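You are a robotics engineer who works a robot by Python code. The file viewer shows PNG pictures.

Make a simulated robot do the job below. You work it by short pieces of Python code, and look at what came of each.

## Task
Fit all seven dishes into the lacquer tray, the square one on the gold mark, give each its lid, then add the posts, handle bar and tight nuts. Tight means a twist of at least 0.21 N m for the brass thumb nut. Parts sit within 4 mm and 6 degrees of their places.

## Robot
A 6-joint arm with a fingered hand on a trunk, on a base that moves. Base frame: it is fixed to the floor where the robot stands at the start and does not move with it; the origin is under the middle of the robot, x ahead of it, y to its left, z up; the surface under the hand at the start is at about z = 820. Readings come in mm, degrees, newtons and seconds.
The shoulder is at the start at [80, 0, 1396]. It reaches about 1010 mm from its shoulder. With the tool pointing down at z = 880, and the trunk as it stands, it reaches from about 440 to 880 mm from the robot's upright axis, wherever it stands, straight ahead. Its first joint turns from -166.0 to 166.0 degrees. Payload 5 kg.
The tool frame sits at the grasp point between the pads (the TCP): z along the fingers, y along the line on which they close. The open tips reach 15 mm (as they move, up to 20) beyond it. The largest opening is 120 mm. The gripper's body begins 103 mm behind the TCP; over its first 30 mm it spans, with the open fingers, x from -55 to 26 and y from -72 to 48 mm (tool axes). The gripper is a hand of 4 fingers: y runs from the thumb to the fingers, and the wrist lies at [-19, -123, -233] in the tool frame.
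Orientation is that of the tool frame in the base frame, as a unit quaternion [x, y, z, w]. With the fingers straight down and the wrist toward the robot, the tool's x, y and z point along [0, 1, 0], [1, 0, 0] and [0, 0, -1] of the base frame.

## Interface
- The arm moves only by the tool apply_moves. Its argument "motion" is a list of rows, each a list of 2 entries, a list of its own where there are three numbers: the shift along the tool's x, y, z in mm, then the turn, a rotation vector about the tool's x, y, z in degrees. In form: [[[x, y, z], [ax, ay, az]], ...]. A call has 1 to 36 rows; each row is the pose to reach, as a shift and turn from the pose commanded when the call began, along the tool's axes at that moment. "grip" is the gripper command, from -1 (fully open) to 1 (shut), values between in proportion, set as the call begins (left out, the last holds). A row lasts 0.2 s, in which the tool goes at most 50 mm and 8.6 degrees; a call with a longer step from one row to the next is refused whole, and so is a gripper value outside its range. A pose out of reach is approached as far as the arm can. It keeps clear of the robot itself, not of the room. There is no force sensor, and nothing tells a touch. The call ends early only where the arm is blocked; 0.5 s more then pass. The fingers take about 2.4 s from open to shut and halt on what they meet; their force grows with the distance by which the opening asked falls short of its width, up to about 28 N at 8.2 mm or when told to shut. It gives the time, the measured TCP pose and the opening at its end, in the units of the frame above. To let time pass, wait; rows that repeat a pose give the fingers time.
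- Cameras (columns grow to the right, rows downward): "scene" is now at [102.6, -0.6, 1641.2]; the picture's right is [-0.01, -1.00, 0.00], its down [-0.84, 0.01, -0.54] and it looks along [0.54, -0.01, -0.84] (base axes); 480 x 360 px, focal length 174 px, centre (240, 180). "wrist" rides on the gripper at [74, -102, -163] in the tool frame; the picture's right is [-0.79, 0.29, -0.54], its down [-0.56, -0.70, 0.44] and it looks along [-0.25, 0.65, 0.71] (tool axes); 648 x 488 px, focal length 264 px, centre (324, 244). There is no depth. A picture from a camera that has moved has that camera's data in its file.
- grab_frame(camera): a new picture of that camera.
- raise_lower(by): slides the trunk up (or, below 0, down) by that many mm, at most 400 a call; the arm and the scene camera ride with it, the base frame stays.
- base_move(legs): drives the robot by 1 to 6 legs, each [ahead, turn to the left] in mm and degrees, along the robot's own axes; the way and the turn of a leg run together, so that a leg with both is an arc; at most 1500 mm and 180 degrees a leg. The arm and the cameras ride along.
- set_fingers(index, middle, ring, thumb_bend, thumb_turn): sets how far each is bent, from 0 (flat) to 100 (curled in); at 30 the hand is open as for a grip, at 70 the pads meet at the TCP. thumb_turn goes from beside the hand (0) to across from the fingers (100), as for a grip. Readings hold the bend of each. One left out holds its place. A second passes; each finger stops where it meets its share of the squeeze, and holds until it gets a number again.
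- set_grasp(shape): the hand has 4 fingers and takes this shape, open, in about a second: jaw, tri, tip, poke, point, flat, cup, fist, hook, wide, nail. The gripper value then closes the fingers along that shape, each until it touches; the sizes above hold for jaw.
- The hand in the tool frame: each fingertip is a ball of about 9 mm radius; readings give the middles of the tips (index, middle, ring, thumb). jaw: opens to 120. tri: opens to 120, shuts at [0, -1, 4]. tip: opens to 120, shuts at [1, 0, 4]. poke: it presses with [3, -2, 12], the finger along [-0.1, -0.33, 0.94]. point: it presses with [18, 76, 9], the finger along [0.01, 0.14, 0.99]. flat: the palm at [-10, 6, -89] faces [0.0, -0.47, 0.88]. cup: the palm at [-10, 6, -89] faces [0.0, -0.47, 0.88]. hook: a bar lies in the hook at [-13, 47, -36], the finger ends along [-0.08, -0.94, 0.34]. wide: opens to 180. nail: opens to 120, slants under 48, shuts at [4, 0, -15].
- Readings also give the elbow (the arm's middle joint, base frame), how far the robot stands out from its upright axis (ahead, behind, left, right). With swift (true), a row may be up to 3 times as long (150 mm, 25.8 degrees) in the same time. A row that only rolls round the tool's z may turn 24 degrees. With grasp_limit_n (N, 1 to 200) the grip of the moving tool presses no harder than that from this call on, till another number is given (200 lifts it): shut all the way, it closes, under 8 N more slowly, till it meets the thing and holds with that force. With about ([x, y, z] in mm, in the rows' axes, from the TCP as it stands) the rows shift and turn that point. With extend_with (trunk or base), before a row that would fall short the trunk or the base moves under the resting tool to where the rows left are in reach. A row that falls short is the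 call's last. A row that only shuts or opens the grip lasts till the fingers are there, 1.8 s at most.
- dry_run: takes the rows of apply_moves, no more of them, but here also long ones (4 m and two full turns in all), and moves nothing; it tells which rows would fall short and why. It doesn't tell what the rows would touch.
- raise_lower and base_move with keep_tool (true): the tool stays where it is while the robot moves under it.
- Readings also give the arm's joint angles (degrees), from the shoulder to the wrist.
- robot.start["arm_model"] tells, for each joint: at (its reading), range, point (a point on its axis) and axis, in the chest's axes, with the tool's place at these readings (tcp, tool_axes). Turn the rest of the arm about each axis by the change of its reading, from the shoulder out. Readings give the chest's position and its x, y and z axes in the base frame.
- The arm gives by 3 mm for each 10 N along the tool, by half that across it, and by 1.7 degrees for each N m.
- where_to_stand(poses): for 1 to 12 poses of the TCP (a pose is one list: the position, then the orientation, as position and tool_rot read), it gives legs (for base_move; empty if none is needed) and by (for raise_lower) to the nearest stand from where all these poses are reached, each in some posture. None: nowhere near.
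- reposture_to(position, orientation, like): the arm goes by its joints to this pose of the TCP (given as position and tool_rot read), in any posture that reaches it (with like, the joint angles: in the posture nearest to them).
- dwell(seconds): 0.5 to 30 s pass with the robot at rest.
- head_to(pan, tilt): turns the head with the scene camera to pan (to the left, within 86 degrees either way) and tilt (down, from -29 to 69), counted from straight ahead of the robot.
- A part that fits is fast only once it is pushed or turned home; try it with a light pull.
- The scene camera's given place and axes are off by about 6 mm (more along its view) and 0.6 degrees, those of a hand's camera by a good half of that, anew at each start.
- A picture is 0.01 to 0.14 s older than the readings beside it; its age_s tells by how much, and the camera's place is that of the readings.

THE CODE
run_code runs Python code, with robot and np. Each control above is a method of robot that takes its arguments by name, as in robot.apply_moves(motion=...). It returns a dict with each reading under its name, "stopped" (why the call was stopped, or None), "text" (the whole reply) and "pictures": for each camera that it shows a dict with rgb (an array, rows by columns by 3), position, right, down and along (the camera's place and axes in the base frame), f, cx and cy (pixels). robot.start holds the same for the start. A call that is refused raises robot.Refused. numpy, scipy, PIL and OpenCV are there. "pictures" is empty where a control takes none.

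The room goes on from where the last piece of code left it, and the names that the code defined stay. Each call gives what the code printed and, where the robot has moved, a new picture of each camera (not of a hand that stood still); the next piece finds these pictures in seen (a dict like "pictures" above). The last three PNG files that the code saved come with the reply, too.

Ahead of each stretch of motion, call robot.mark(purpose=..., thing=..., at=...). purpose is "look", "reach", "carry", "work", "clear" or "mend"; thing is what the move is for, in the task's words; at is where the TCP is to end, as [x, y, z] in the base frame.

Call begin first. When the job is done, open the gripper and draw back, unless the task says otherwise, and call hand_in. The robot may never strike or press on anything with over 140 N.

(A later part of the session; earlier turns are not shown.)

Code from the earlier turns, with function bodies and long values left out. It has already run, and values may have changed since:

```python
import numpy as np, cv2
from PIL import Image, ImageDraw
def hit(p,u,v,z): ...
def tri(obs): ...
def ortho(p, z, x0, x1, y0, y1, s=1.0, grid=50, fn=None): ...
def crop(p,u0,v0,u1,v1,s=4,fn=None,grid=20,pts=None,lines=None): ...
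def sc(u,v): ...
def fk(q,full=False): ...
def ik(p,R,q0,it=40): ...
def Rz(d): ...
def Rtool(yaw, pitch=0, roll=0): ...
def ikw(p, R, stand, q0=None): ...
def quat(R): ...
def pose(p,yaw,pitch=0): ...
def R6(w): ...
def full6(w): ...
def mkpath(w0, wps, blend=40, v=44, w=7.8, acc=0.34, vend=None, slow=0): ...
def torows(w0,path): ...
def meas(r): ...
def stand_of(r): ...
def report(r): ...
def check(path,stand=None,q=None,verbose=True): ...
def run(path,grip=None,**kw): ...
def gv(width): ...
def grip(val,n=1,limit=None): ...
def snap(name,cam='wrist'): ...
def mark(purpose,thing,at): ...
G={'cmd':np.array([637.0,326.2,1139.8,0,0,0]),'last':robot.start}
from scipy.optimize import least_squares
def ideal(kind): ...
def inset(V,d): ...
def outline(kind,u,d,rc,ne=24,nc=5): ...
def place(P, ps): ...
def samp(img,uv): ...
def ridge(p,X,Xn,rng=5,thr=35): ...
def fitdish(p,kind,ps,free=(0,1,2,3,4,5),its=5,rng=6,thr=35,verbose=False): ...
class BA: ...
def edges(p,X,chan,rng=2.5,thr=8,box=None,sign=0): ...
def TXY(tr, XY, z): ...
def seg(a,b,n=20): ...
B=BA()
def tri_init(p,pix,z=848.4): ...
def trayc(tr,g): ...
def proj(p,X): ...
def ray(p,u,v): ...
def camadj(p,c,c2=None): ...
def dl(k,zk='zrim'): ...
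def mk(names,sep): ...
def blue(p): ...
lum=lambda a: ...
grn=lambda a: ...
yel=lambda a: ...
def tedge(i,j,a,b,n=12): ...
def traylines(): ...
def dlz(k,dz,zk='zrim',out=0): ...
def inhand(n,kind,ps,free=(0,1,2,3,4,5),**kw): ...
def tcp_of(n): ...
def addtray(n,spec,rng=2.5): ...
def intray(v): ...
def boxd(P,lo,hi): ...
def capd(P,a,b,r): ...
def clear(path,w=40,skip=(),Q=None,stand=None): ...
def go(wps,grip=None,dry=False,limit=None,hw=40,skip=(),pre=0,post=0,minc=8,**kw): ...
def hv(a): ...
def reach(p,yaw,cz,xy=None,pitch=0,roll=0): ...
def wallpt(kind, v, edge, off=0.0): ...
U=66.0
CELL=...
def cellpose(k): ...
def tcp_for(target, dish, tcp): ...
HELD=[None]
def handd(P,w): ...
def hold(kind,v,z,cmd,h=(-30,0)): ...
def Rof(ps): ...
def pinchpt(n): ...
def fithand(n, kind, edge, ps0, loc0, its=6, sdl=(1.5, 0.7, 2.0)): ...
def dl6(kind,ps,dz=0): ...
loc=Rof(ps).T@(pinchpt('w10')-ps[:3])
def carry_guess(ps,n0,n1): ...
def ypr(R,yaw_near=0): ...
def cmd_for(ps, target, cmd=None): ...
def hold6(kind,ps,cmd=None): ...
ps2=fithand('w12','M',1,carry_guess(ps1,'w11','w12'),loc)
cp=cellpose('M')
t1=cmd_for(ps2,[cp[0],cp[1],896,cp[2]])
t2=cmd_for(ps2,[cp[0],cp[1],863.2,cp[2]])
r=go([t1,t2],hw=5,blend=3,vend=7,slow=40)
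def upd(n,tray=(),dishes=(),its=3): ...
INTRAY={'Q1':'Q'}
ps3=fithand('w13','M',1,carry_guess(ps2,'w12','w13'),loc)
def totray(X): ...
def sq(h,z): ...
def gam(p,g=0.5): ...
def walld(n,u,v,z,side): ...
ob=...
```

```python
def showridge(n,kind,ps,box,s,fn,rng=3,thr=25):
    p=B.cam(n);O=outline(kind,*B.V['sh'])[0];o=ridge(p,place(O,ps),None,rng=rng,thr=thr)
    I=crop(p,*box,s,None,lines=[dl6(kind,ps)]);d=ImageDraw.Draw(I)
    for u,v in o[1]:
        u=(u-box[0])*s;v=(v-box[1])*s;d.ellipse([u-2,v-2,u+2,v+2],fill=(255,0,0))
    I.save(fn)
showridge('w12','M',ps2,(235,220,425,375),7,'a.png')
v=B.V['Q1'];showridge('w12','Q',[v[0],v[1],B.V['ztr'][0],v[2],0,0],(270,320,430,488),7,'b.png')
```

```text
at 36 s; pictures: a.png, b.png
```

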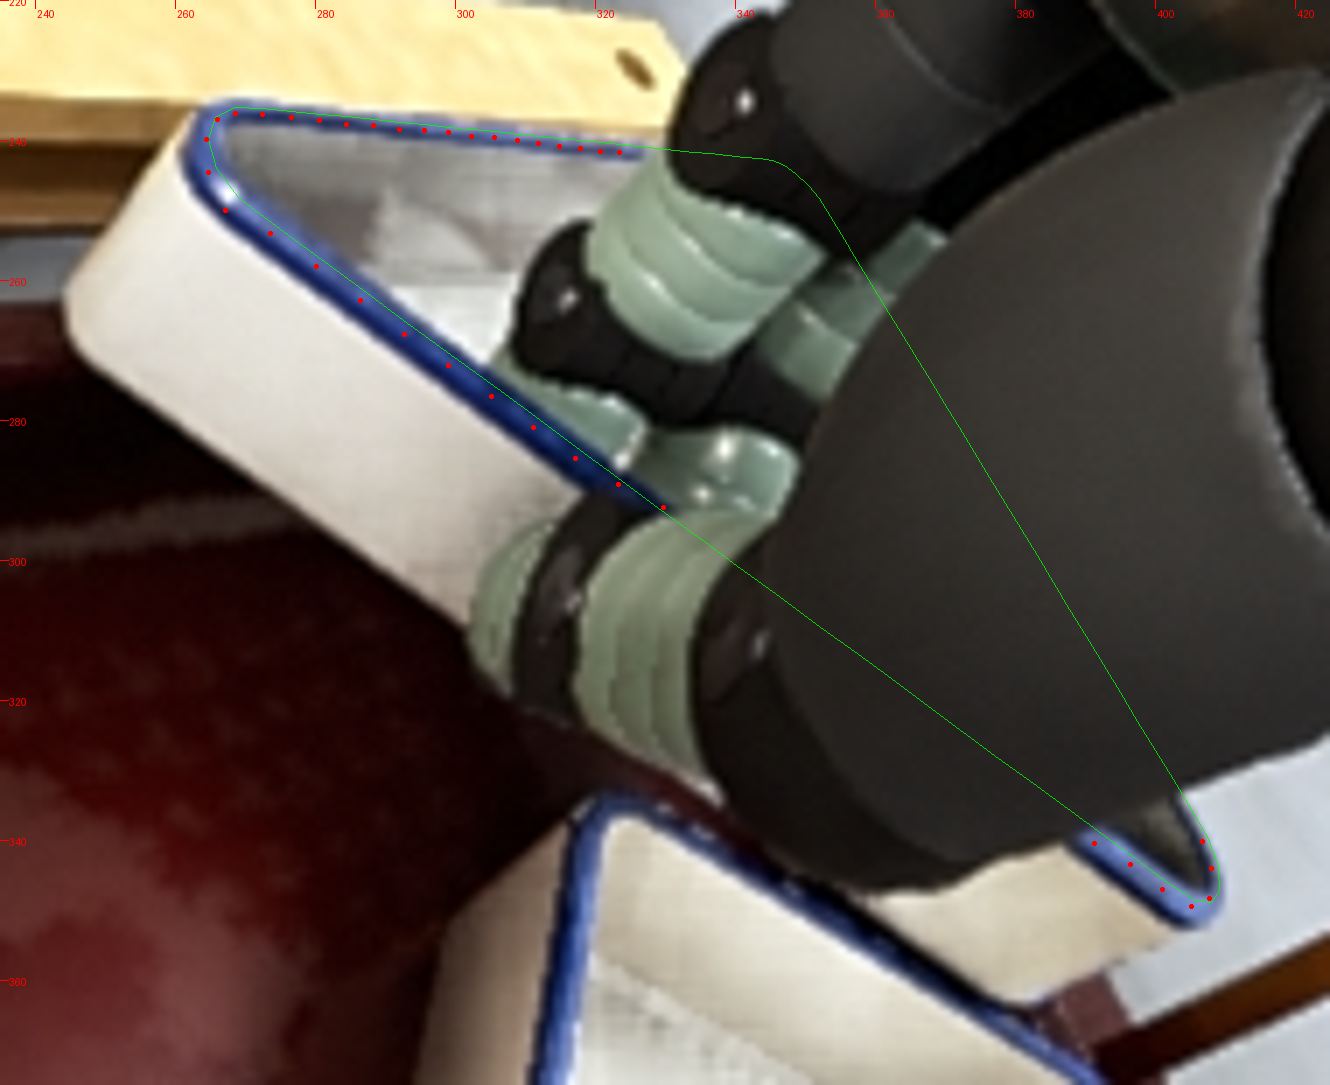

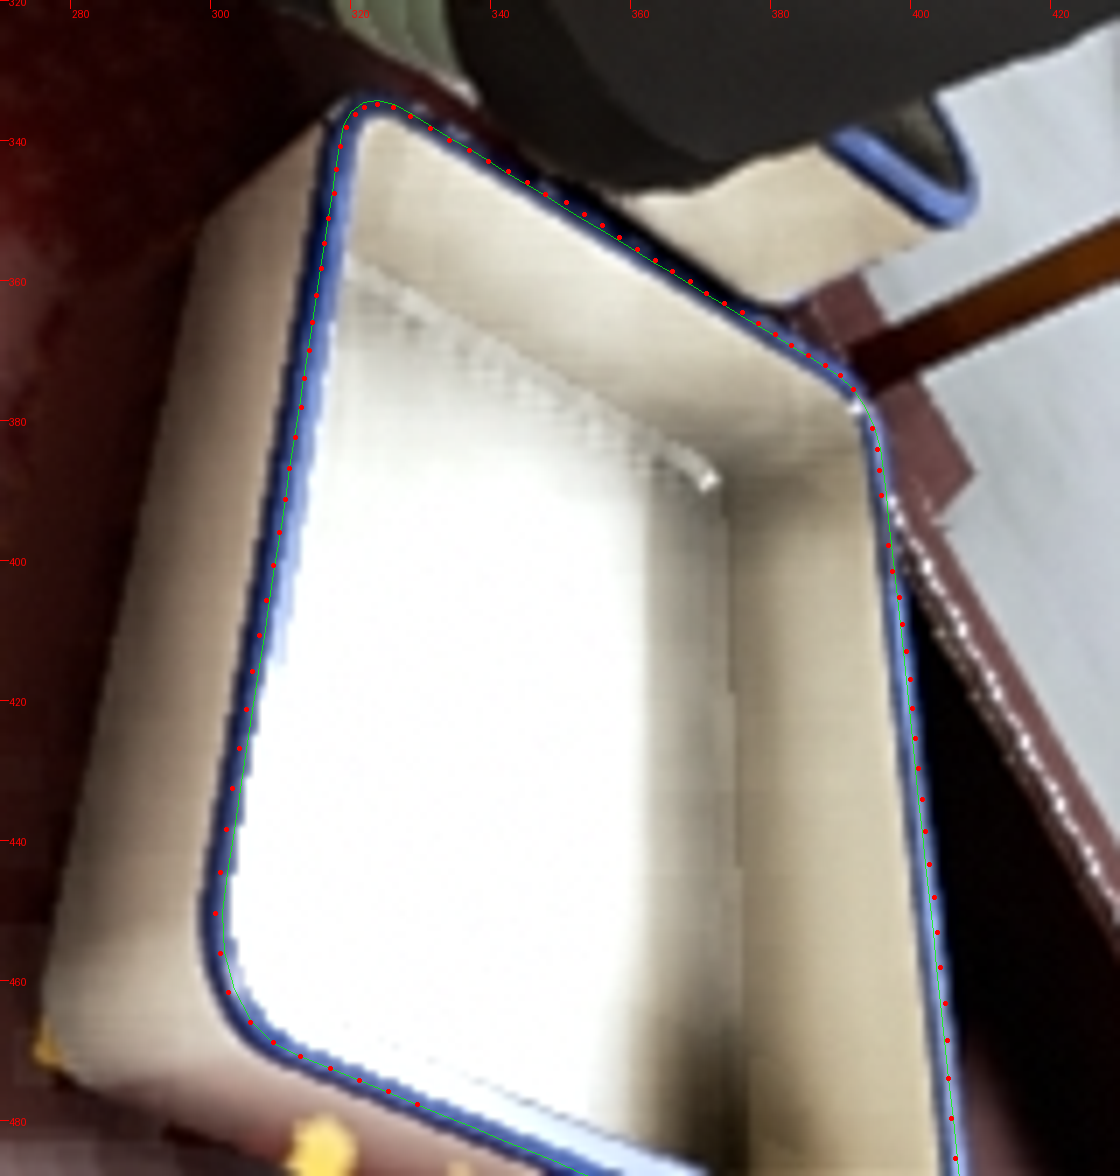

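```python
U=65.1
B.blocks.pop('w13:Q1');B.solve()
def tv(X,Y): return TXY([0,0,B.V['tray'][2]],[X,Y],0)[0]
mark('mend','medium triangle dish',[710,-141,858])
c=G['cmd'].copy();t=c.copy();t[:3]+=tv(-1.5,-3.0)+[0,0,17]
r=go([t],hw=5)
p=snap('w14')
B.var('Q2',B.V['Q1'].copy());INTRAY['Q2']='Q'
upd('w14',[(0,1,.15,.5),(1,2,.65,.8)],['L2','Q2'])
ps4=fithand('w14','M',1,carry_guess(ps3,'w13','w14'),loc,sdl=(2,1,2.5));print(intray(ps4[[0,1,3]]),r['fingertips'])
def ext(kind,q):
    Xb=totray(dl6(kind,q,-29));Xt=totray(dl6(kind,q,0));print('bottom minX',Xb[np.argmin(Xb[:,0])].round(1),'maxX',Xb[np.argmax(Xb[:,0])].round(1),'minY',Xb[np.argmin(Xb[:,1])].round(1),'maxY',Xb[np.argmax(Xb[:,1])].round(1),'z',Xb[:,2].min().round(1),Xb[:,2].max().round(1))
ext('M',ps4)
crop(B.cam('w14'),200,200,450,488,4,'a.png',lines=[dl6('M',ps4),dl6('M',ps4,-29),dl('Q2','ztr')])
```

```text
rows 2 ik err 0.0 qmin [ 10.  12.   0.  92. -15. -53.  15.] qmax [ 10.  12.   0.  93. -15. -51.  15.] maxstep 1.4
clear {'rodL': (15, 'cam', 0), 'rodR': (36, 'held', 1)}
t 36.4 pos [ 709.4 -140.5  874.7] err [ 0.1 -0.6 -0.7] roterr [0.04 0.05 0.09] w 0.2 q [9.9, 11.6, 0.0, 94.1, -14.7, -52.7, 14.1] chest [-0.7, -0.1, 1395.0] stopped None
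{'w14:e01_0.15': (10, 0.42), 'w14:e12_0.65': (5, 0.28), 'w14:L2': (33, 0.26), 'w14:Q2': (67, 0.27)}
noise [-0.19 -0.57  0.36  0.02 -0.15  0.01] tcp [ 709.3 -139.4  874.7] cal [-2.29  1.03  0.02 -0.17 -0.   -0.42] z [848.2] [862.5] tray [ 617.9 -112.8   21.6]
Q2 [ 63.8  -0.4 -45.3] want [ 65.1   0.  -45. ]
dish [733.5, -156.4, 874.0, -13.0, 12.3, -0.1] sd [0.8, 0.9, 0.6, 0.8, 0.6, 0.8] n 42 rms 0.52 pinch moved [ 0.2 -1.9  2.7] tilt in tool [ 4.5 10.9  3.3]
[ 83.1131678   91.38666726 -34.60767159] [[12.6, 7.1, 5.1], [-9.1, 6.6, 3.6], [-32.9, -4.4, -78.8], [2.7, -10.8, 3.5]]
bottom minX [  3.7 116.3 862.4] maxX [128.   38.3 830.9] minY [121.   30.8 831.7] maxY [103.9 140.6 844.2] z 830.8 862.4
at 36 s; pictures: scene, wrist, a.png
```

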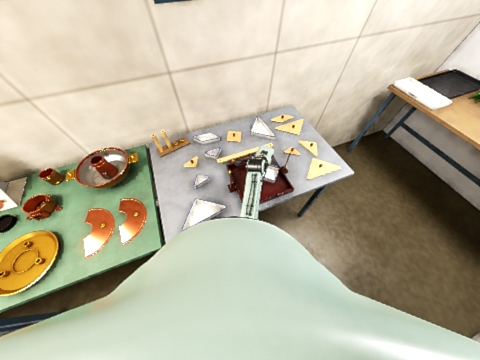

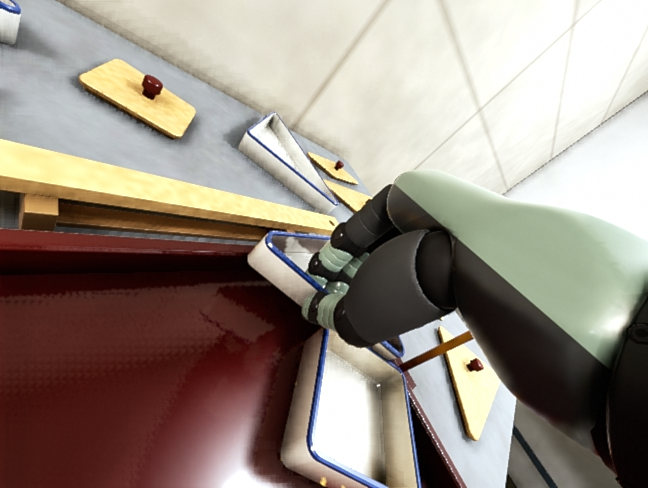

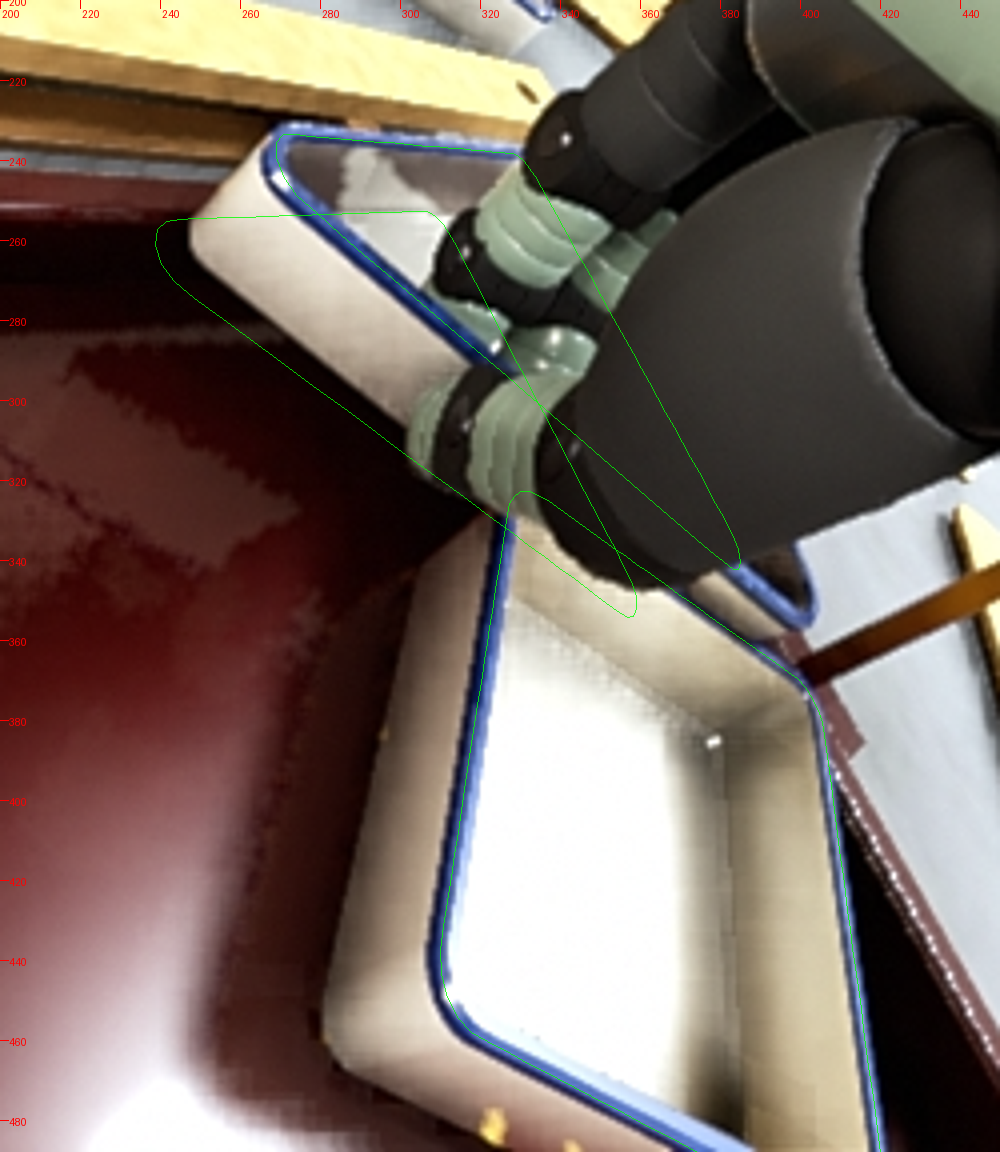

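```python
def pdist(P,L):
    a=L[:-1];b=L[1:];d=b-a;t=np.clip(((P[:,None]-a)*d).sum(2)/np.maximum((d*d).sum(1),1e-9),0,1)
    Qp=a+t[...,None]*d;e=P[:,None]-Qp;D=np.linalg.norm(e,axis=2);k=D.argmin(1);i=np.arange(len(P))
    return D[i,k]*np.sign(d[k,0]*e[i,k,1]-d[k,1]*e[i,k,0])
HB=29.0
def fithand(n,kind,edge,ps0,loc0,rim=None,bot=None,its=4,sdl=(2,0.9,2.5),rng=5,auto=True,winset=0.6):
    p=B.cam(n);u,d,rc=B.V['sh'];O=outline(kind,u,d,rc,nc=8)[0];V,N=inset(ideal(kind)*u,d+winset);nn=np.r_[N[edge],0];tt=np.array([nn[1],-nn[0],0])
    Oc=np.r_[O,O[:1]];Ob=np.c_[Oc,np.full(len(Oc),-HB)]
    ps=np.array(list(ps0)+[0]*(6-len(ps0)),float);m=pinchpt(n)
    def res(q,o):
        l=Rof(q).T@(m-q[:3]);out=[]
        if o is not None: out.append(((proj(p,place(O[o[0]],q))-o[1])*o[2]).sum(1)/1.0)
        if rim is not None: out.append(pdist(np.array(rim,float),proj(p,place(Oc,q)))/0.6)
        if bot is not None: out.append(pdist(np.array(bot,float),proj(p,place(Ob,q)))/0.8)
        return np.r_[np.concatenate(out),(l-loc0)@tt/sdl[0],(l@nn-V[edge]@N[edge])/sdl[1],(l[2]-loc0[2])/sdl[2]]
    o=None
    if rim is not None:
        f=least_squares(res,ps,args=(None,));ps=f.x;rng=2
    for it in range(its if auto else 0):
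        o=ridge(p,place(O,ps),None,rng=rng if it<2 else 2,thr=25)
        f=least_squares(res,ps,loss='soft_l1',args=(o,));ps=f.x
    sd=np.sqrt(np.diag(np.linalg.inv(f.jac.T@f.jac)));l=Rof(ps).T@(m-ps[:3]);pt,Rt=tcp_of(n);Ry=Rz(G['cmd'][3])
    print('dish',ps.round(1).tolist(),'sd',sd.round(1).tolist(),'n',0 if o is None else len(o[0]),'rms',(np.std(f.fun[:-3])).round(2),'pinch along/out/z',(f.fun[-3:]*sdl).round(1),'tilt(fwd-down,roll)',(Ry.T@np.r_[ps[4:],0])[[1,0]].round(1),'tray',intray(ps[[0,1,3]]).round(1))
    return ps
crop(B.cam('w14'),235,215,425,385,7,'a.png',grid=10)
```

```text
at 36 s; pictures: a.png
```

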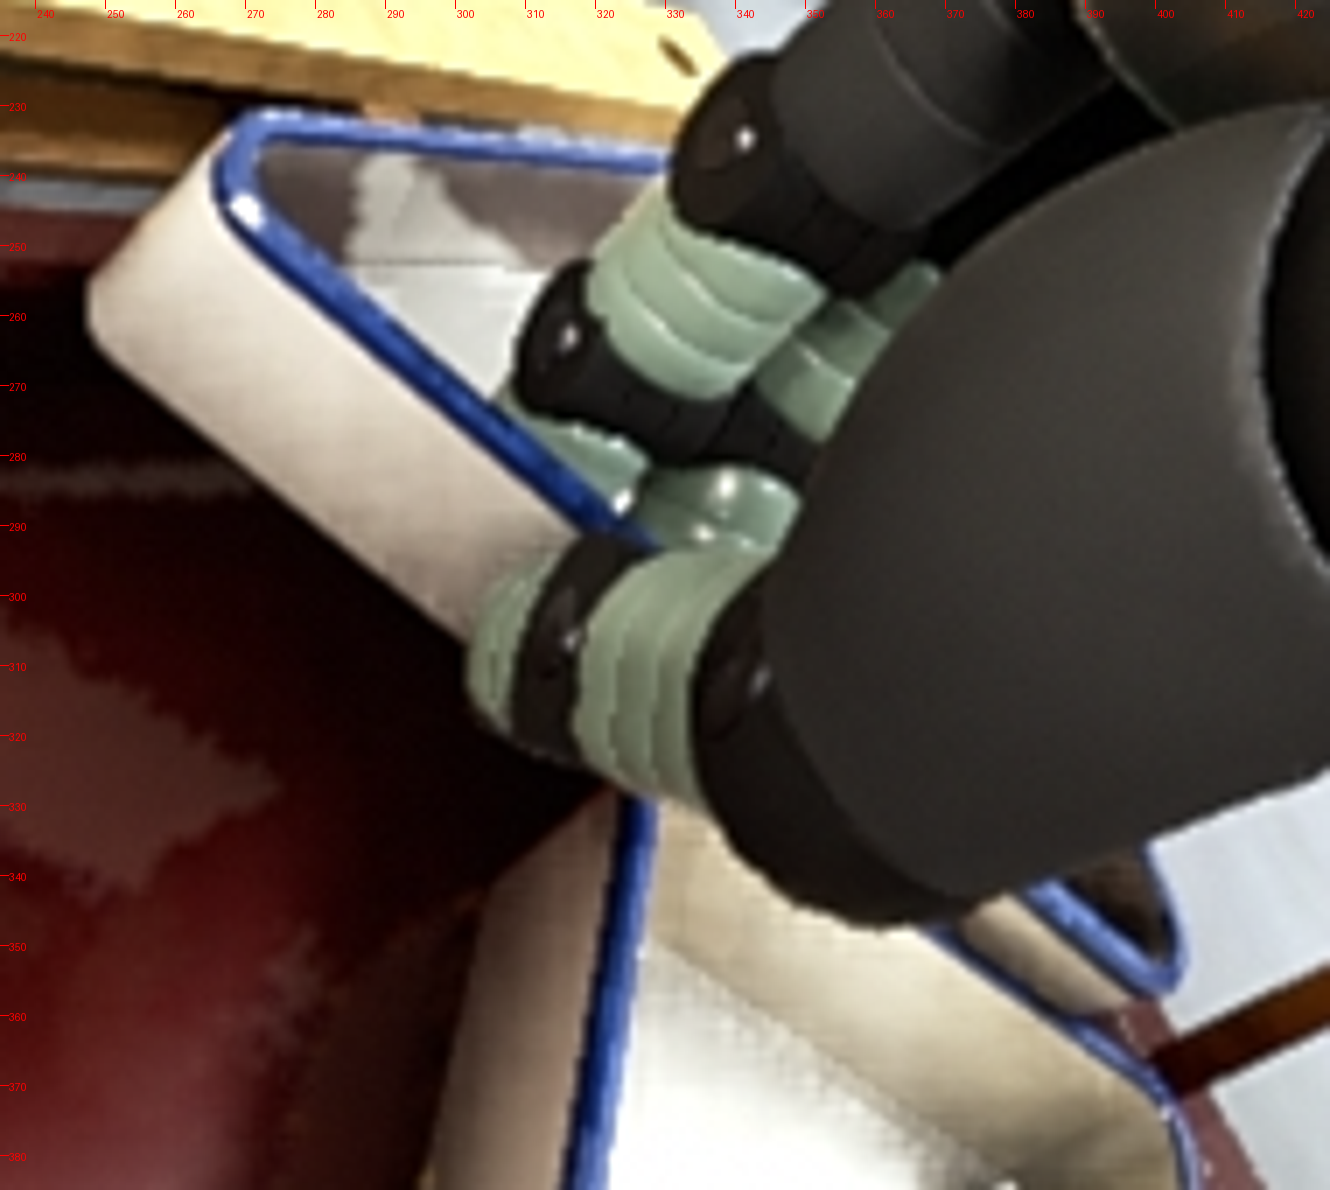

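```python
def px(box,s,pts): return [(box[0]+u/s,box[1]+v/s) for u,v in pts]
bx=(235,215)
rim=px(bx,7,[(650,163),(450,141),(290,122),(232,175),(290,263),(430,378),(590,510),(1050,897),(1140,972),(1174,955),(1150,865)])
bot=px(bx,7,[(87,310),(110,357),(280,492),(455,632)])
ps4=fithand('w14','M',1,carry_guess(ps3,'w13','w14'),loc,rim,bot)
ext('M',ps4)
crop(B.cam('w14'),235,215,425,385,7,'a.png',lines=[dl6('M',ps4),dl6('M',ps4,-29),sq(130,850.5)])
```

```text
dish [728.2, -162.7, 881.0, -24.1, 0.4, -8.5] sd [0.6, 0.5, 0.5, 0.5, 0.5, 0.5] n 43 rms 0.53 pinch along/out/z [0.9 0.7 2.3] tilt(fwd-down,roll) [-7.7  3.5] tray [ 87.   84.2 -45.7]
bottom minX [ 18.2 121.8 853.7] maxX [130.  118.7 858.6] minY [120.5  17.9 843.8] maxY [ 28.2 130.2 855.3] z 843.8 859.7
at 36 s; pictures: a.png
```

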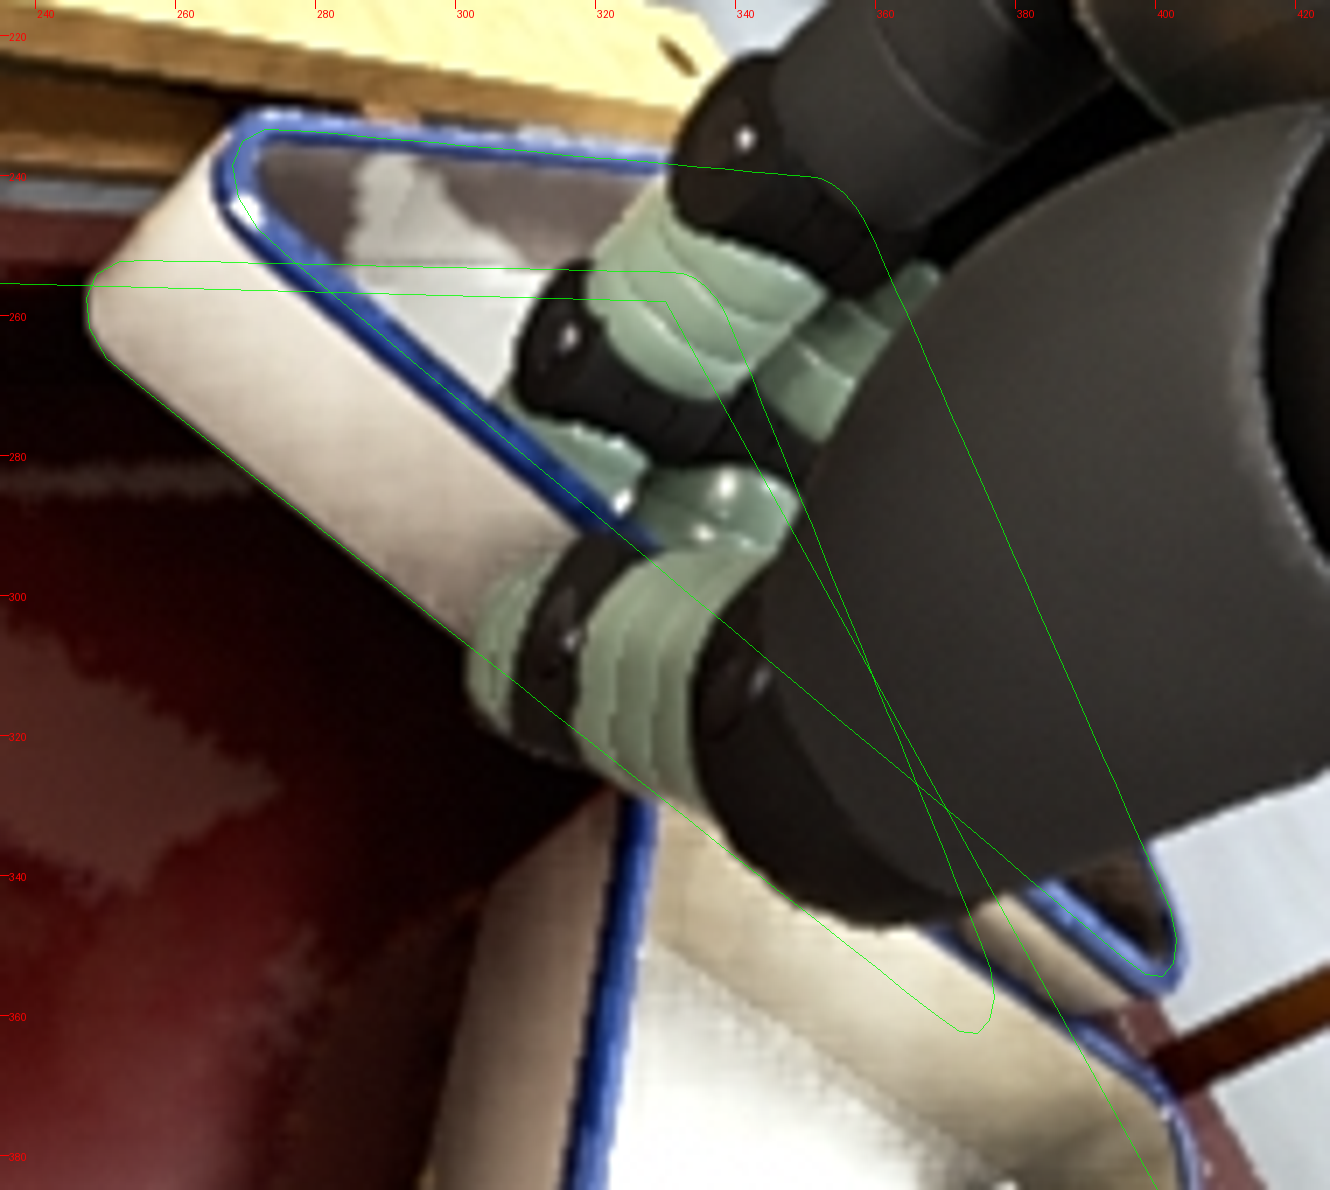

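```python
def tpose(X,Y,a,z): tr=B.V['tray'];return np.r_[TXY(tr,[X,Y],z)[0],tr[2]+a]
hold6('M',ps4)
t0=G['cmd'].copy();t0[:3]+=tv(-1.5,-1)
t1=cmd_for(ps4,tpose(85.6,85.6,-45,878));t2=cmd_for(ps4,tpose(85.6,85.6,-45,868));print(t1,t2)
r=go([t0,t1,t2],hw=5,blend=2,vend=4,slow=40,w=4)
p=snap('w15')
upd('w15',[(0,1,.15,.5),(1,2,.65,.8)],['L2'])
ps5=fithand('w15','M',1,carry_guess(ps4,'w14','w15'),loc,rng=2.5)
ext('M',ps5)
crop(B.cam('w15'),235,215,425,385,7,'a.png',lines=[dl6('M',ps5),dl6('M',ps5,-29),dl('Q2','ztr')])
```

```text
[ 709.12591624 -138.32601436  875.10653438  -19.95675083   10.04619725
   -6.38893986] [ 709.12591624 -138.32601436  865.10653438  -19.95675083   10.04619725
   -6.38893986]
rows 27 ik err 0.0 qmin [  9.  12.   0.  91. -15. -63.  11.] qmax [ 10.  16.   0.  94. -15. -53.  14.] maxstep 0.6
clear {'rodL': (14, 'cam', 0), 'rodR': (37, 'held', 18)}
t 42.2 pos [ 708.2 -138.7  864.5] err [-0.9 -0.4 -0.6] roterr [-0.12 -0.14 -0.12] w 0.2 q [9.1, 15.8, 0.0, 90.5, -15.1, -61.1, 11.2] chest [-0.7, -0.2, 1395.1] stopped None
{'w15:e01_0.15': (10, 0.28), 'w15:e12_0.65': (5, 0.08), 'w15:L2': (38, 0.2)}
noise [-0.18 -0.43 -0.11  0.04 -0.07 -0.04] tcp [ 710.1 -138.7  864.7] cal [-2.2   0.89 -0.08 -0.18  0.   -0.42] z [848.4] [862.7] tray [ 617.8 -112.9   21.6]
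dish [730.6, -161.1, 867.7, -21.1, 3.6, 0.7] sd [0.5, 0.7, 0.6, 0.6, 0.6, 0.9] n 41 rms 0.36 pinch along/out/z [ 0.3 -0.   1.4] tilt(fwd-down,roll) [1.8 3.1] tray [ 86.4  87.1 -42.7]
bottom minX [ 13.  117.4 843.6] maxX [128.2  28.5 835.3] minY [120.   18.3 835.7] maxY [117.5 130.  837.2] z 835.3 843.6
at 42 s; pictures: scene, wrist, a.png
```

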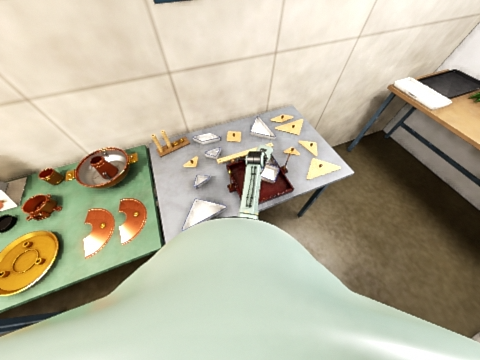

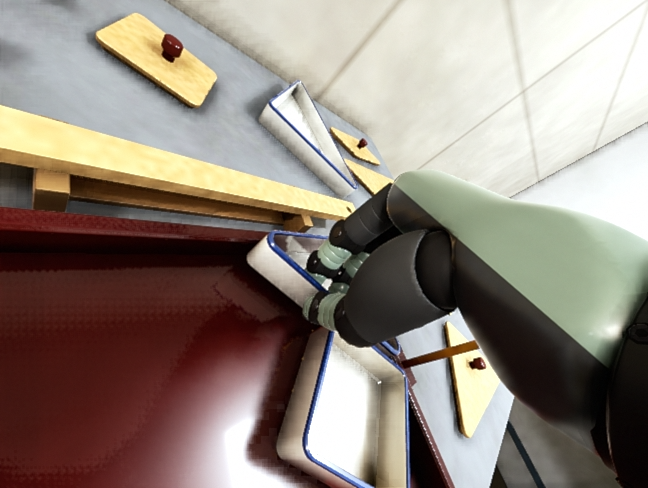

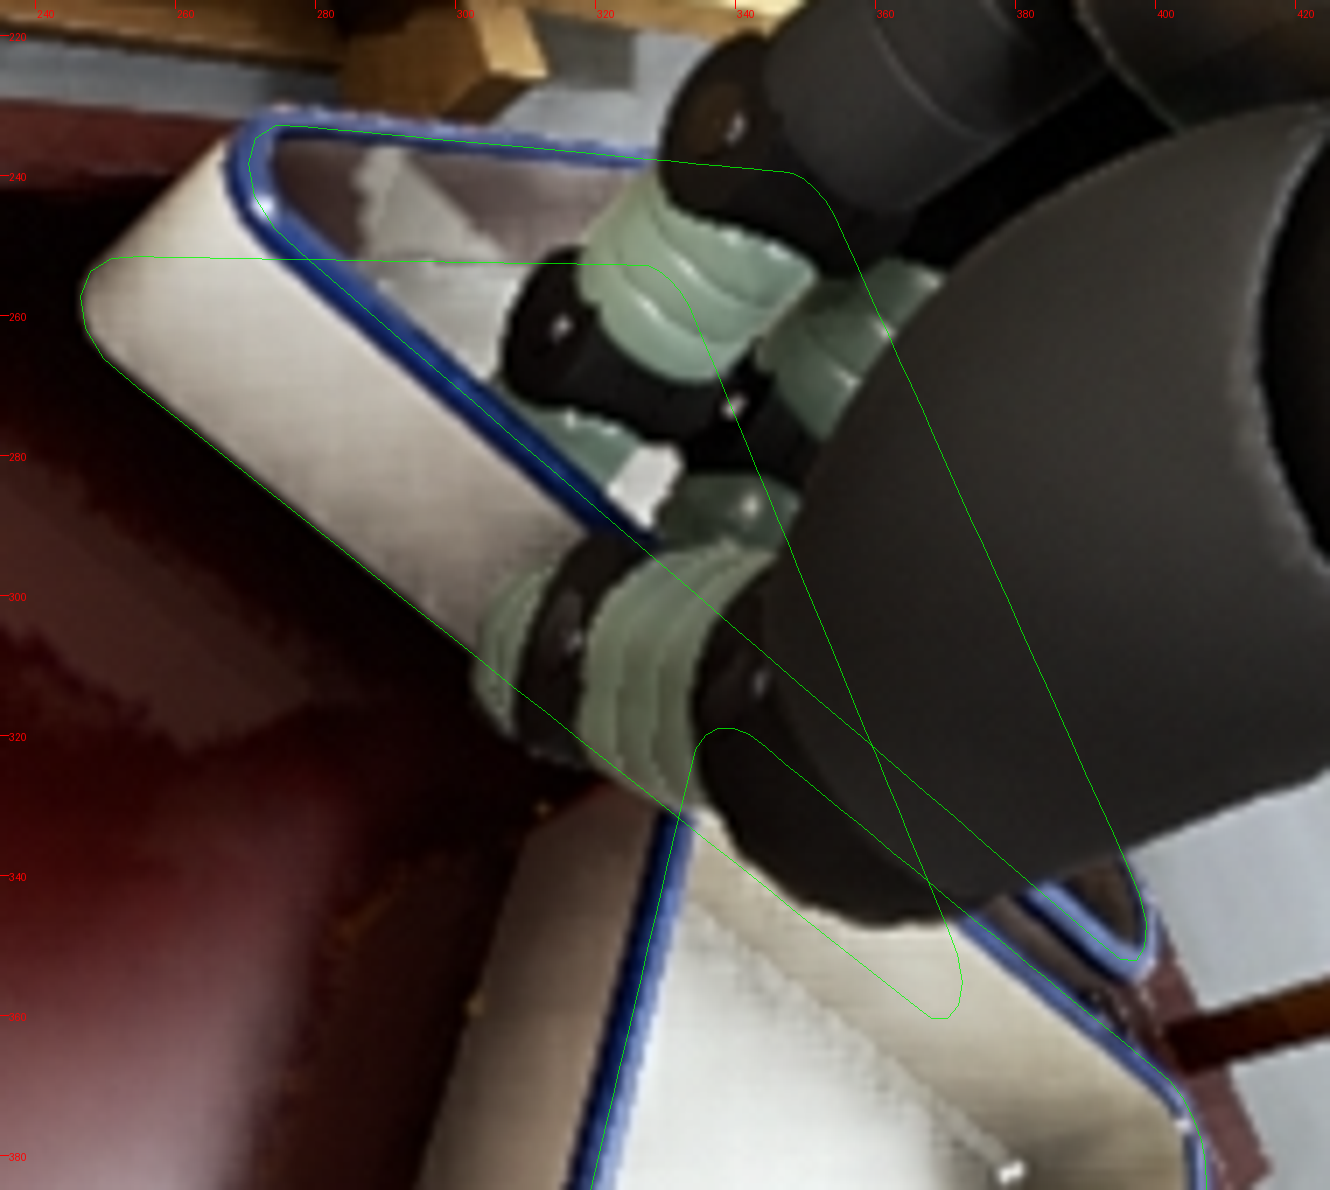

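```python
t=cmd_for(ps5,tpose(86.8,86.8,-44.2,862.3));print(t)
t[4]=0.5*(t[4]+G['cmd'][4])
r=go([t],hw=5,acc=0.1)
HELD[0]=None
mark('clear','medium triangle dish',[t[0],t[1],925])
c=G['cmd'].copy()
r=go([[c[0],c[1],900,c[3],c[4],c[5]],[c[0]-5,c[1]+10,935,c[3],0,0]],grip=gv(22),pre=4,hw=22,blend=20)
p=snap('w16')
B.var('M1',cellpose('M'));INTRAY['M1']='M'
upd('w16',[(0,1,.15,.5),(1,2,.65,.95)],['L2','Q2','M1'])
crop(B.cam('w16'),150,150,480,488,3.5,'a.png',lines=[dl('M1','ztr'),dl('Q2','ztr'),sq(130,850.5)])
def toolhit(n,u,v,x):
    p=B.cam(n);t,R=tcp_of(n);o=R.T@(p['position']-t);d=R.T@ray(p,u,v);return (o+d*(x-o[0])/d[0]).round(1)
print('idx DIP',toolhit('w14',316,263,21),'PIP',toolhit('w14',341,234.5,21),'th IP',toolhit('w14',316,306,12),'th MCP',toolhit('w14',343,312,14))
print('open: th IP',toolhit('w1',297,370,10),'MCP',toolhit('w1',339,330,12),'idx DIP',toolhit('w1',338.5,222,17))
print('85: th IP',toolhit('w4',300.5,364.5,10),'MCP',toolhit('w4',341,343.5,12),'idx DIP',toolhit('w4',335.5,228.5,16.5))
```

```text
[ 709.62352128 -138.46796546  858.04185322  -20.81274506   11.87621017
   -9.57928834]
rows 4 ik err 0.0 qmin [  7.  16.   0.  89. -20. -61.  12.] qmax [  9.  16.   0.  90. -16. -60.  14.] maxstep 1.9
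clear {'rodL': (27, 'cam', 2), 'rodR': (36, 'held', 2)}
t 43.5 pos [ 708.7 -138.6  856.4] err [-0.9 -0.1 -1.6] roterr [ 0.15 -0.12 -0.19] w 0.2 q [7.4, 15.5, 0.0, 89.0, -20.3, -59.8, 14.3] chest [-0.7, -0.3, 1395.1] stopped None
rows 10 ik err 0.0 qmin [  7.  16.   0.  89. -20. -82.   8.] qmax [ 12.  23.   0.  96.  -6. -60.  14.] maxstep 7.0
clear {'rodL': (27, 'cam', 0), 'rodR': (72, 'palm', 8)}
t 46.8 pos [ 704.2 -126.3  936.4] err [-0.4  2.2  1.4] roterr [-0.28 -0.2   0.2 ] w 22.8 q [11.4, 23.1, 0.0, 95.8, -5.8, -82.1, 8.1] chest [-0.4, -0.2, 1395.1] stopped None
{'w16:e01_0.15': (10, 0.26), 'w16:e12_0.65': (6, 0.56), 'w16:L2': (55, 0.11), 'w16:Q2': (47, 0.26), 'w16:M1': (36, 0.1)}
noise [-0.17  0.25  0.66  0.08 -0.01  0.04] tcp [ 705.  -127.4  934.9] cal [-1.67  0.62 -0.57 -0.16  0.02 -0.42] z [849.3] [863.9] tray [ 618.  -113.5   21.7]
Q2 [ 62.4  -1.1 -45.6] want [ 65.1   0.  -45. ]
M1 [ 83.3  85.  -43.4] want [ 86.8  86.8 -45. ]
idx DIP [21.  15.  -9.1] PIP [ 21.   29.2 -35.1] th IP [ 12.  -20.2 -16.6] th MCP [ 14.  -37.4 -56.1]
open: th IP [ 10.  -61.2 -17.9] MCP [ 12.  -45.8 -53.7] idx DIP [ 17.   65.5 -10.7]
85: th IP [ 10.  -58.3 -19.9] MCP [ 12.  -53.8 -58.8] idx DIP [16.5 58.9 -8.4]
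at 47 s; pictures: scene, wrist, a.png
```

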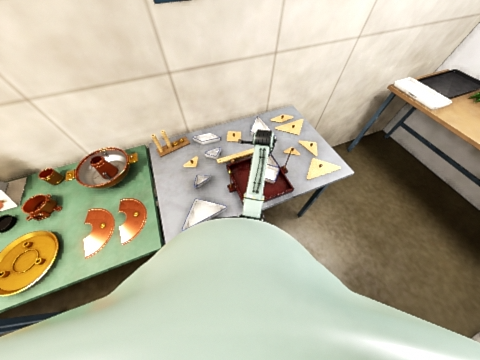

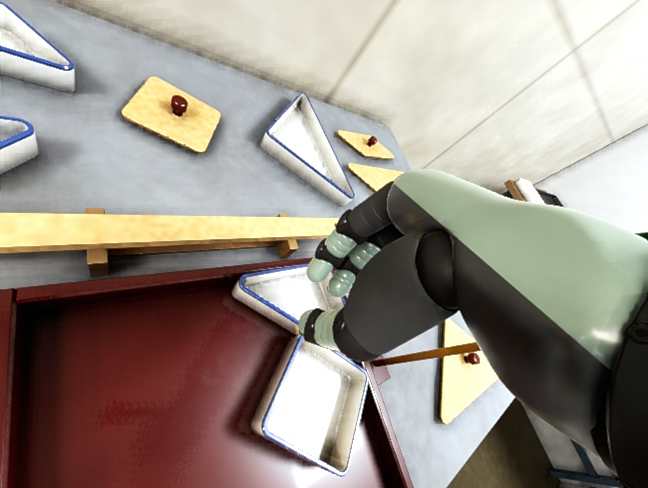

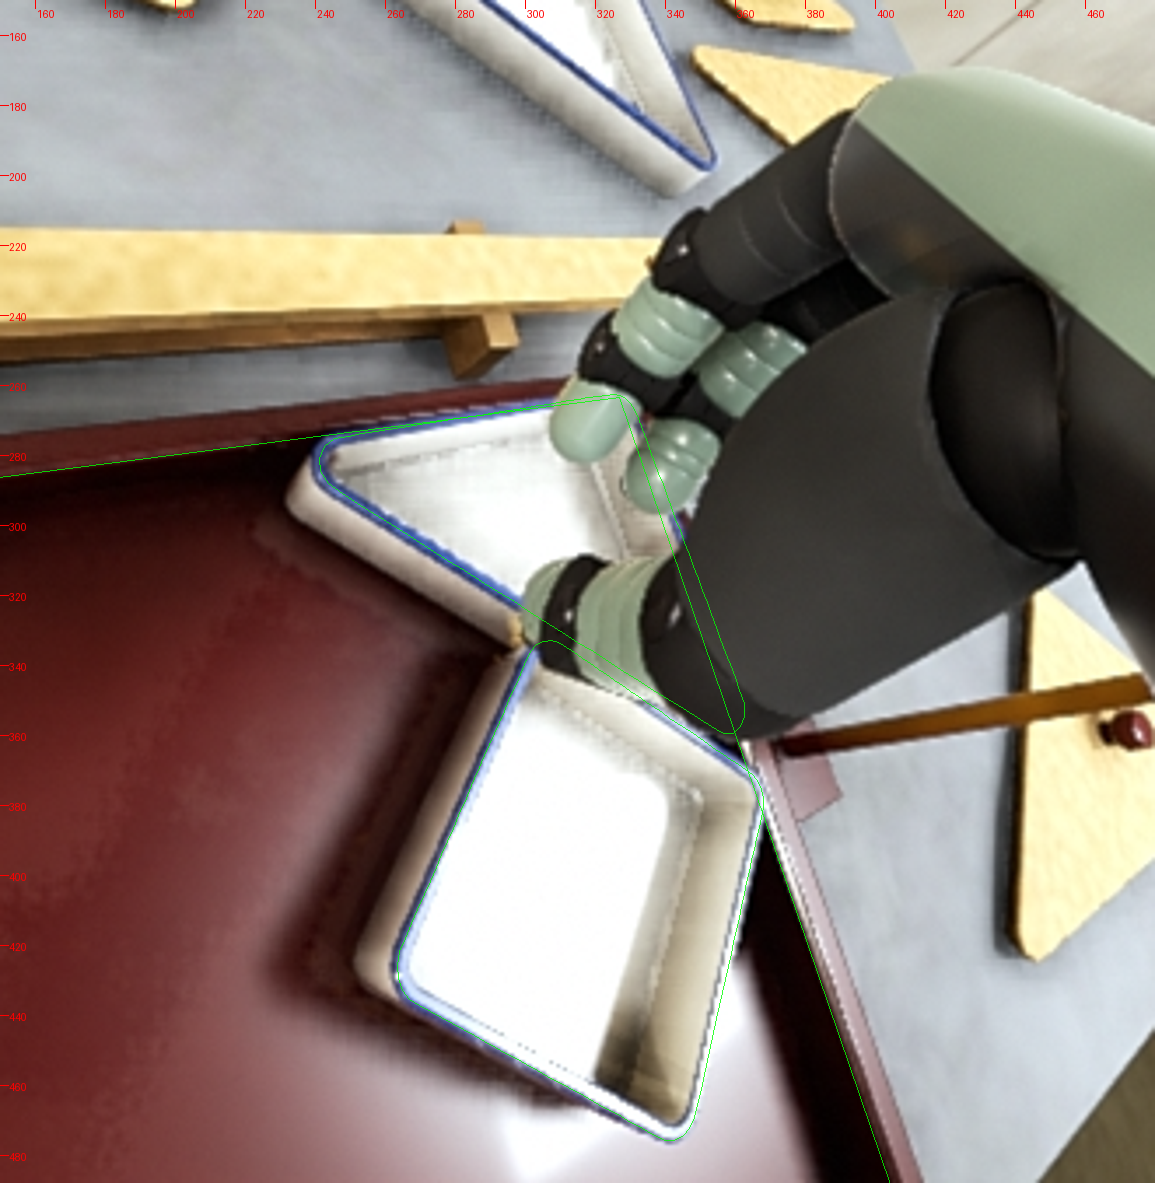

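```python
B.blocks.pop('w16:Q2');B.var('Q3',B.V['Q2'].copy());INTRAY['Q3']='Q'
B.addpts('w16:tp','w16',['tray','tg'],lambda a,b:trayc(a,b)[[0]],[(0.5,290.5)],5)
B.blocks.pop('w16:tp')
upd('w16',[(0,1,.05,.5),(1,2,.65,.95)],['L2','Q3','M1','P0','s2'])
print(intray(B.V['Q2']),intray(B.V['Q1']));B.show('tg','sh','P0','s2','L2')
crop(gam(B.cam('w16'),0.6),0,250,120,488,4,'a.png',lines=[sq(130,850.5),sq(B.V['tg'][0],B.V['tg'][1])])
crop(B.cam('w16'),220,250,420,488,5,'b.png',grid=10)
crop(B.cam('w16'),0,0,120,200,5,'c.png',lines=[dl('P0'),dl('s2')])
```

```text
{'w16:e01_0.15': (10, 0.22), 'w16:e12_0.65': (6, 0.56), 'w16:L2': (55, 0.16), 'w16:M1': (36, 0.1), 'w16:e01_0.05': (13, 0.75), 'w16:Q3': (47, 0.25), 'w16:P0': (40, 0.26), 'w16:s2': (15, 0.07)}
noise [-0.48  0.35  0.14  0.05  0.01  0.01] tcp [ 704.6 -127.   935. ] cal [-2.34  0.9  -0.24 -0.18  0.03 -0.48] z [848.5] [862.9] tray [ 617.7 -113.2   21.7]
Q3 [ 62.2  -1.7 -45.8] want [ 65.1   0.  -45. ]
M1 [ 83.3  84.8 -43.4] want [ 86.8  86.8 -45. ]
[ 63.31087026  -0.28257307 -45.34684595] [ 64.79959518   0.62692311 -44.69231987]
tg [139.15, 853.15, 830.69, 66.42, 60.48] +- [0.45, 1.57, 1.96, 0.88, 0.51]
sh [64.92, 1.92, 7.99] +- [0.62, 0.39, 0.15]
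P0 [922.56, 201.71, 16.42] +- [1.13, 1.25, 0.55]
s2 [798.29, 146.64, -153.88] +- [1.87, 1.67, 3.24]
L2 [1009.11, -157.48, 116.62] +- [1.51, 1.28, 0.25]
at 47 s; pictures: a.png, b.png, c.png
```

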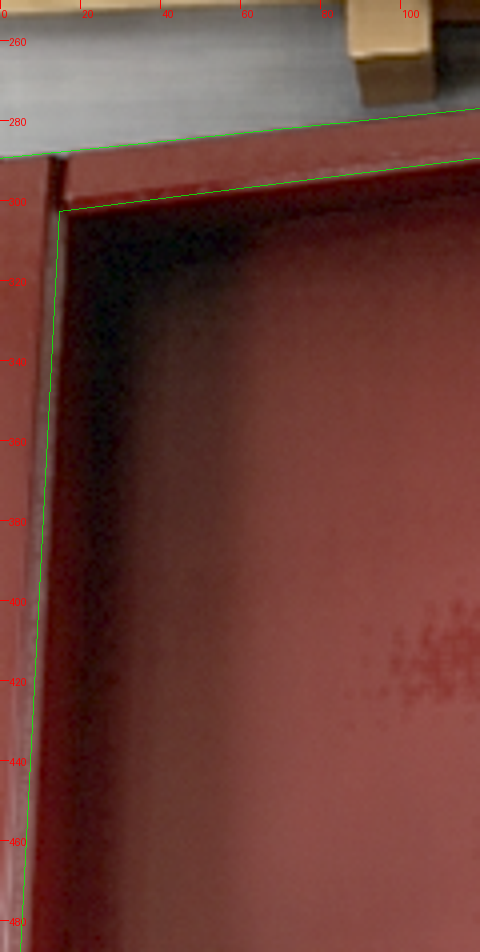

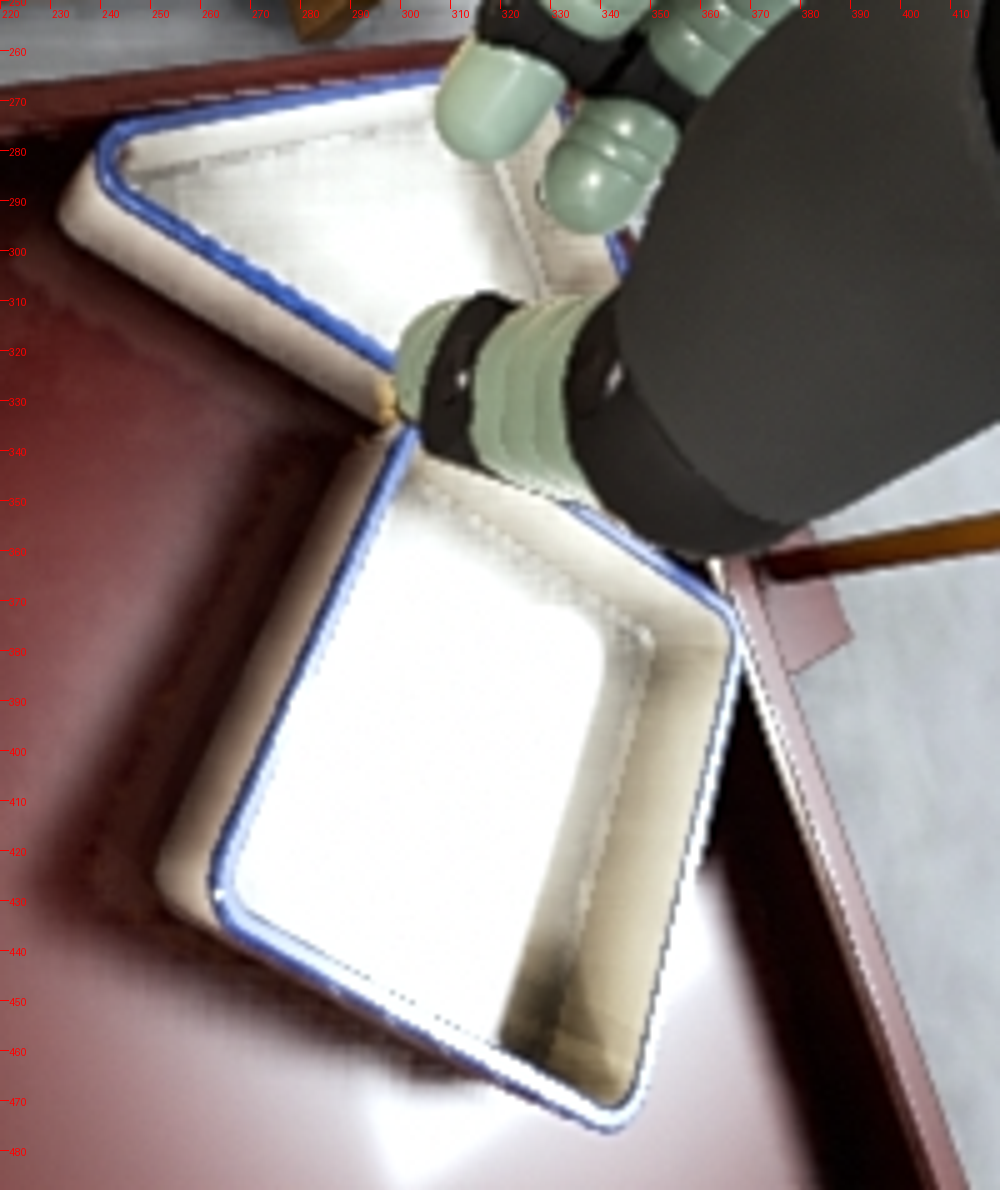

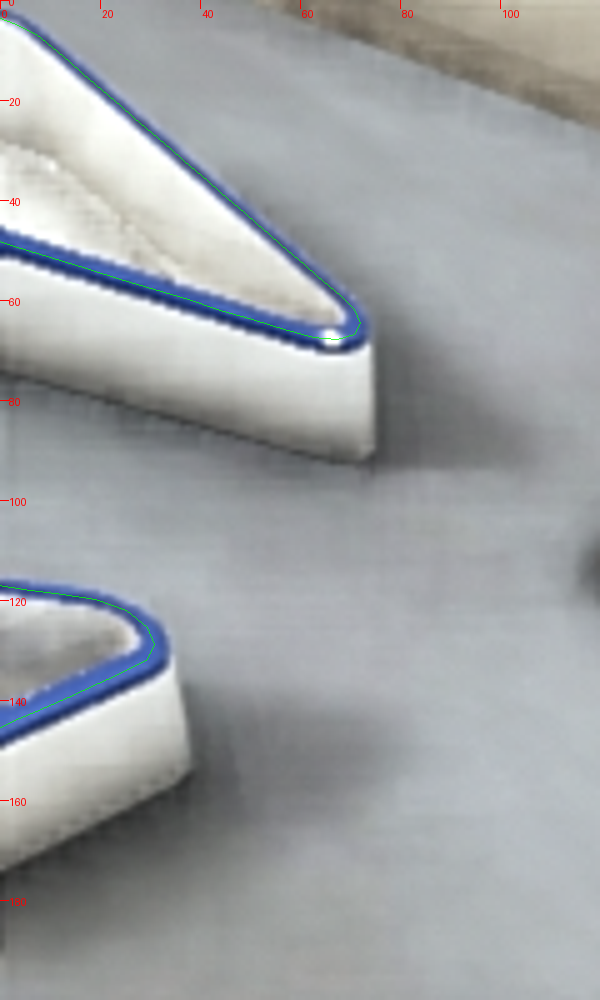

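```python
def sil(n,kind,ps,guess_uv,sh_=None,chan=lum):
    p=B.cam(n);O,N=outline(kind,*B.V['sh'],nc=60);X=place(O,ps);N3=place(N,[0,0,0]+list(ps[3:]))
    d=X-p['position'];d/=np.linalg.norm(d,axis=1)[:,None];uv=proj(p,X)
    c=np.abs((d*N3).sum(1))+0.01*np.linalg.norm(uv-guess_uv,axis=1);i=np.argmin(c)
    out=[];I=chan(p['rgb'].astype(float));up=Rof(np.r_[ps,0,0][:6])[:,2]
    for dz in range(0,33,3):
        s=np.arange(-4,5.01,0.1);P=X[i]-up*dz+s[:,None]*N3[i];pr=samp(I,proj(p,P));g=np.abs(pr[6:]-pr[:-6]);k=np.argmax(g)
        w=np.clip(g-0.6*g[k],0,None)*(np.abs(np.arange(len(g))-k)<12);out.append(round(float(w@s[3:-3]/w.sum()),1))
    print(n,kind,uv[i].round(0),out)
def v6(k,zk='zrim'): v=B.V[k];return np.array([v[0],v[1],B.V[zk][0],v[2],0,0])
sil('w14','M',ps4,[268,236]);sil('w15','M',ps5,[270,236]);sil('w12','M',ps2,[264,238])
sil('w16','M',v6('M1','ztr'),[240,278]);sil('w16','P',v6('P0'),[73,64]);sil('w16','s',v6('s2'),[31,127])
sil('w16','L',v6('L2'),[263,135]);sil('w16','L',v6('L2'),[353,197]);sil('w12','Q',v6('Q1','ztr'),[320,335]);sil('w9','M',v6('M0'),[245,259]);sil('w10','L',v6('L1'),[168,262]);sil('w1','P',v6('P0'),[458,356])
crop(B.cam('w15'),240,220,300,280,14,'a.png',grid=10)
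crop(B.cam('w16'),40,40,90,100,14,'b.png',grid=10)
```

```text
w14 M [270. 235.] [1.9, 1.9, 1.6, 1.1, 1.1, 0.8, 0.7, 0.4, 0.1, -0.2, -0.0]
w15 M [273. 234.] [-1.7, 3.4, 1.7, 1.4, 1.2, 1.0, 0.8, 0.6, 0.4, 0.3, 0.0]
w12 M [265. 236.] [1.4, 1.6, 1.6, 1.4, 1.3, 0.7, 0.3, 0.3, 0.1, -0.1, -0.5]
w16 M [243. 277.] [1.7, 1.7, 1.6, 0.7, 1.4, 1.1, 0.5, 0.4, 0.1, -0.5, -0.4]
w16 P [72. 64.] [-2.2, -3.2, -3.5, 0.8, 0.6, 0.4, 0.2, 0.0, -0.3, -0.4, -0.7]
w16 s [ 31. 127.] [-1.6, 1.4, 0.7, -1.1, 1.1, 0.9, 0.8, 0.4, 0.1, 0.0, -0.4]
w16 L [268. 130.] [-1.9, -3.1, -1.6, 0.6, 0.9, 0.3, 0.1, -0.2, -0.5, -0.4, -0.0]
w16 L [354. 197.] [-2.5, 1.4, -0.3, -1.5, 1.5, 1.7, 1.4, 1.2, 0.6, 3.6, -0.0]
w12 Q [321. 335.] [-1.8, -3.1, -1.8, 0.7, 0.5, 0.3, 0.1, -0.2, -0.3, -0.5, -0.9]
w9 M [246. 260.] [-1.8, -0.1, -1.0, -2.3, -0.9, -2.7, -3.6, -0.2, -0.8, -0.9, 0.1]
w10 L [166. 259.] [0.9, 0.8, 0.4, 0.8, 0.4, -0.1, -1.3, -2.4, -0.1, -0.3, -0.4]
w1 P [459. 356.] [-1.3, 1.5, -0.4, 1.2, 1.4, 1.4, 0.8, 0.0, -0.8, -0.6, 3.8]
at 47 s; pictures: a.png, b.png
```

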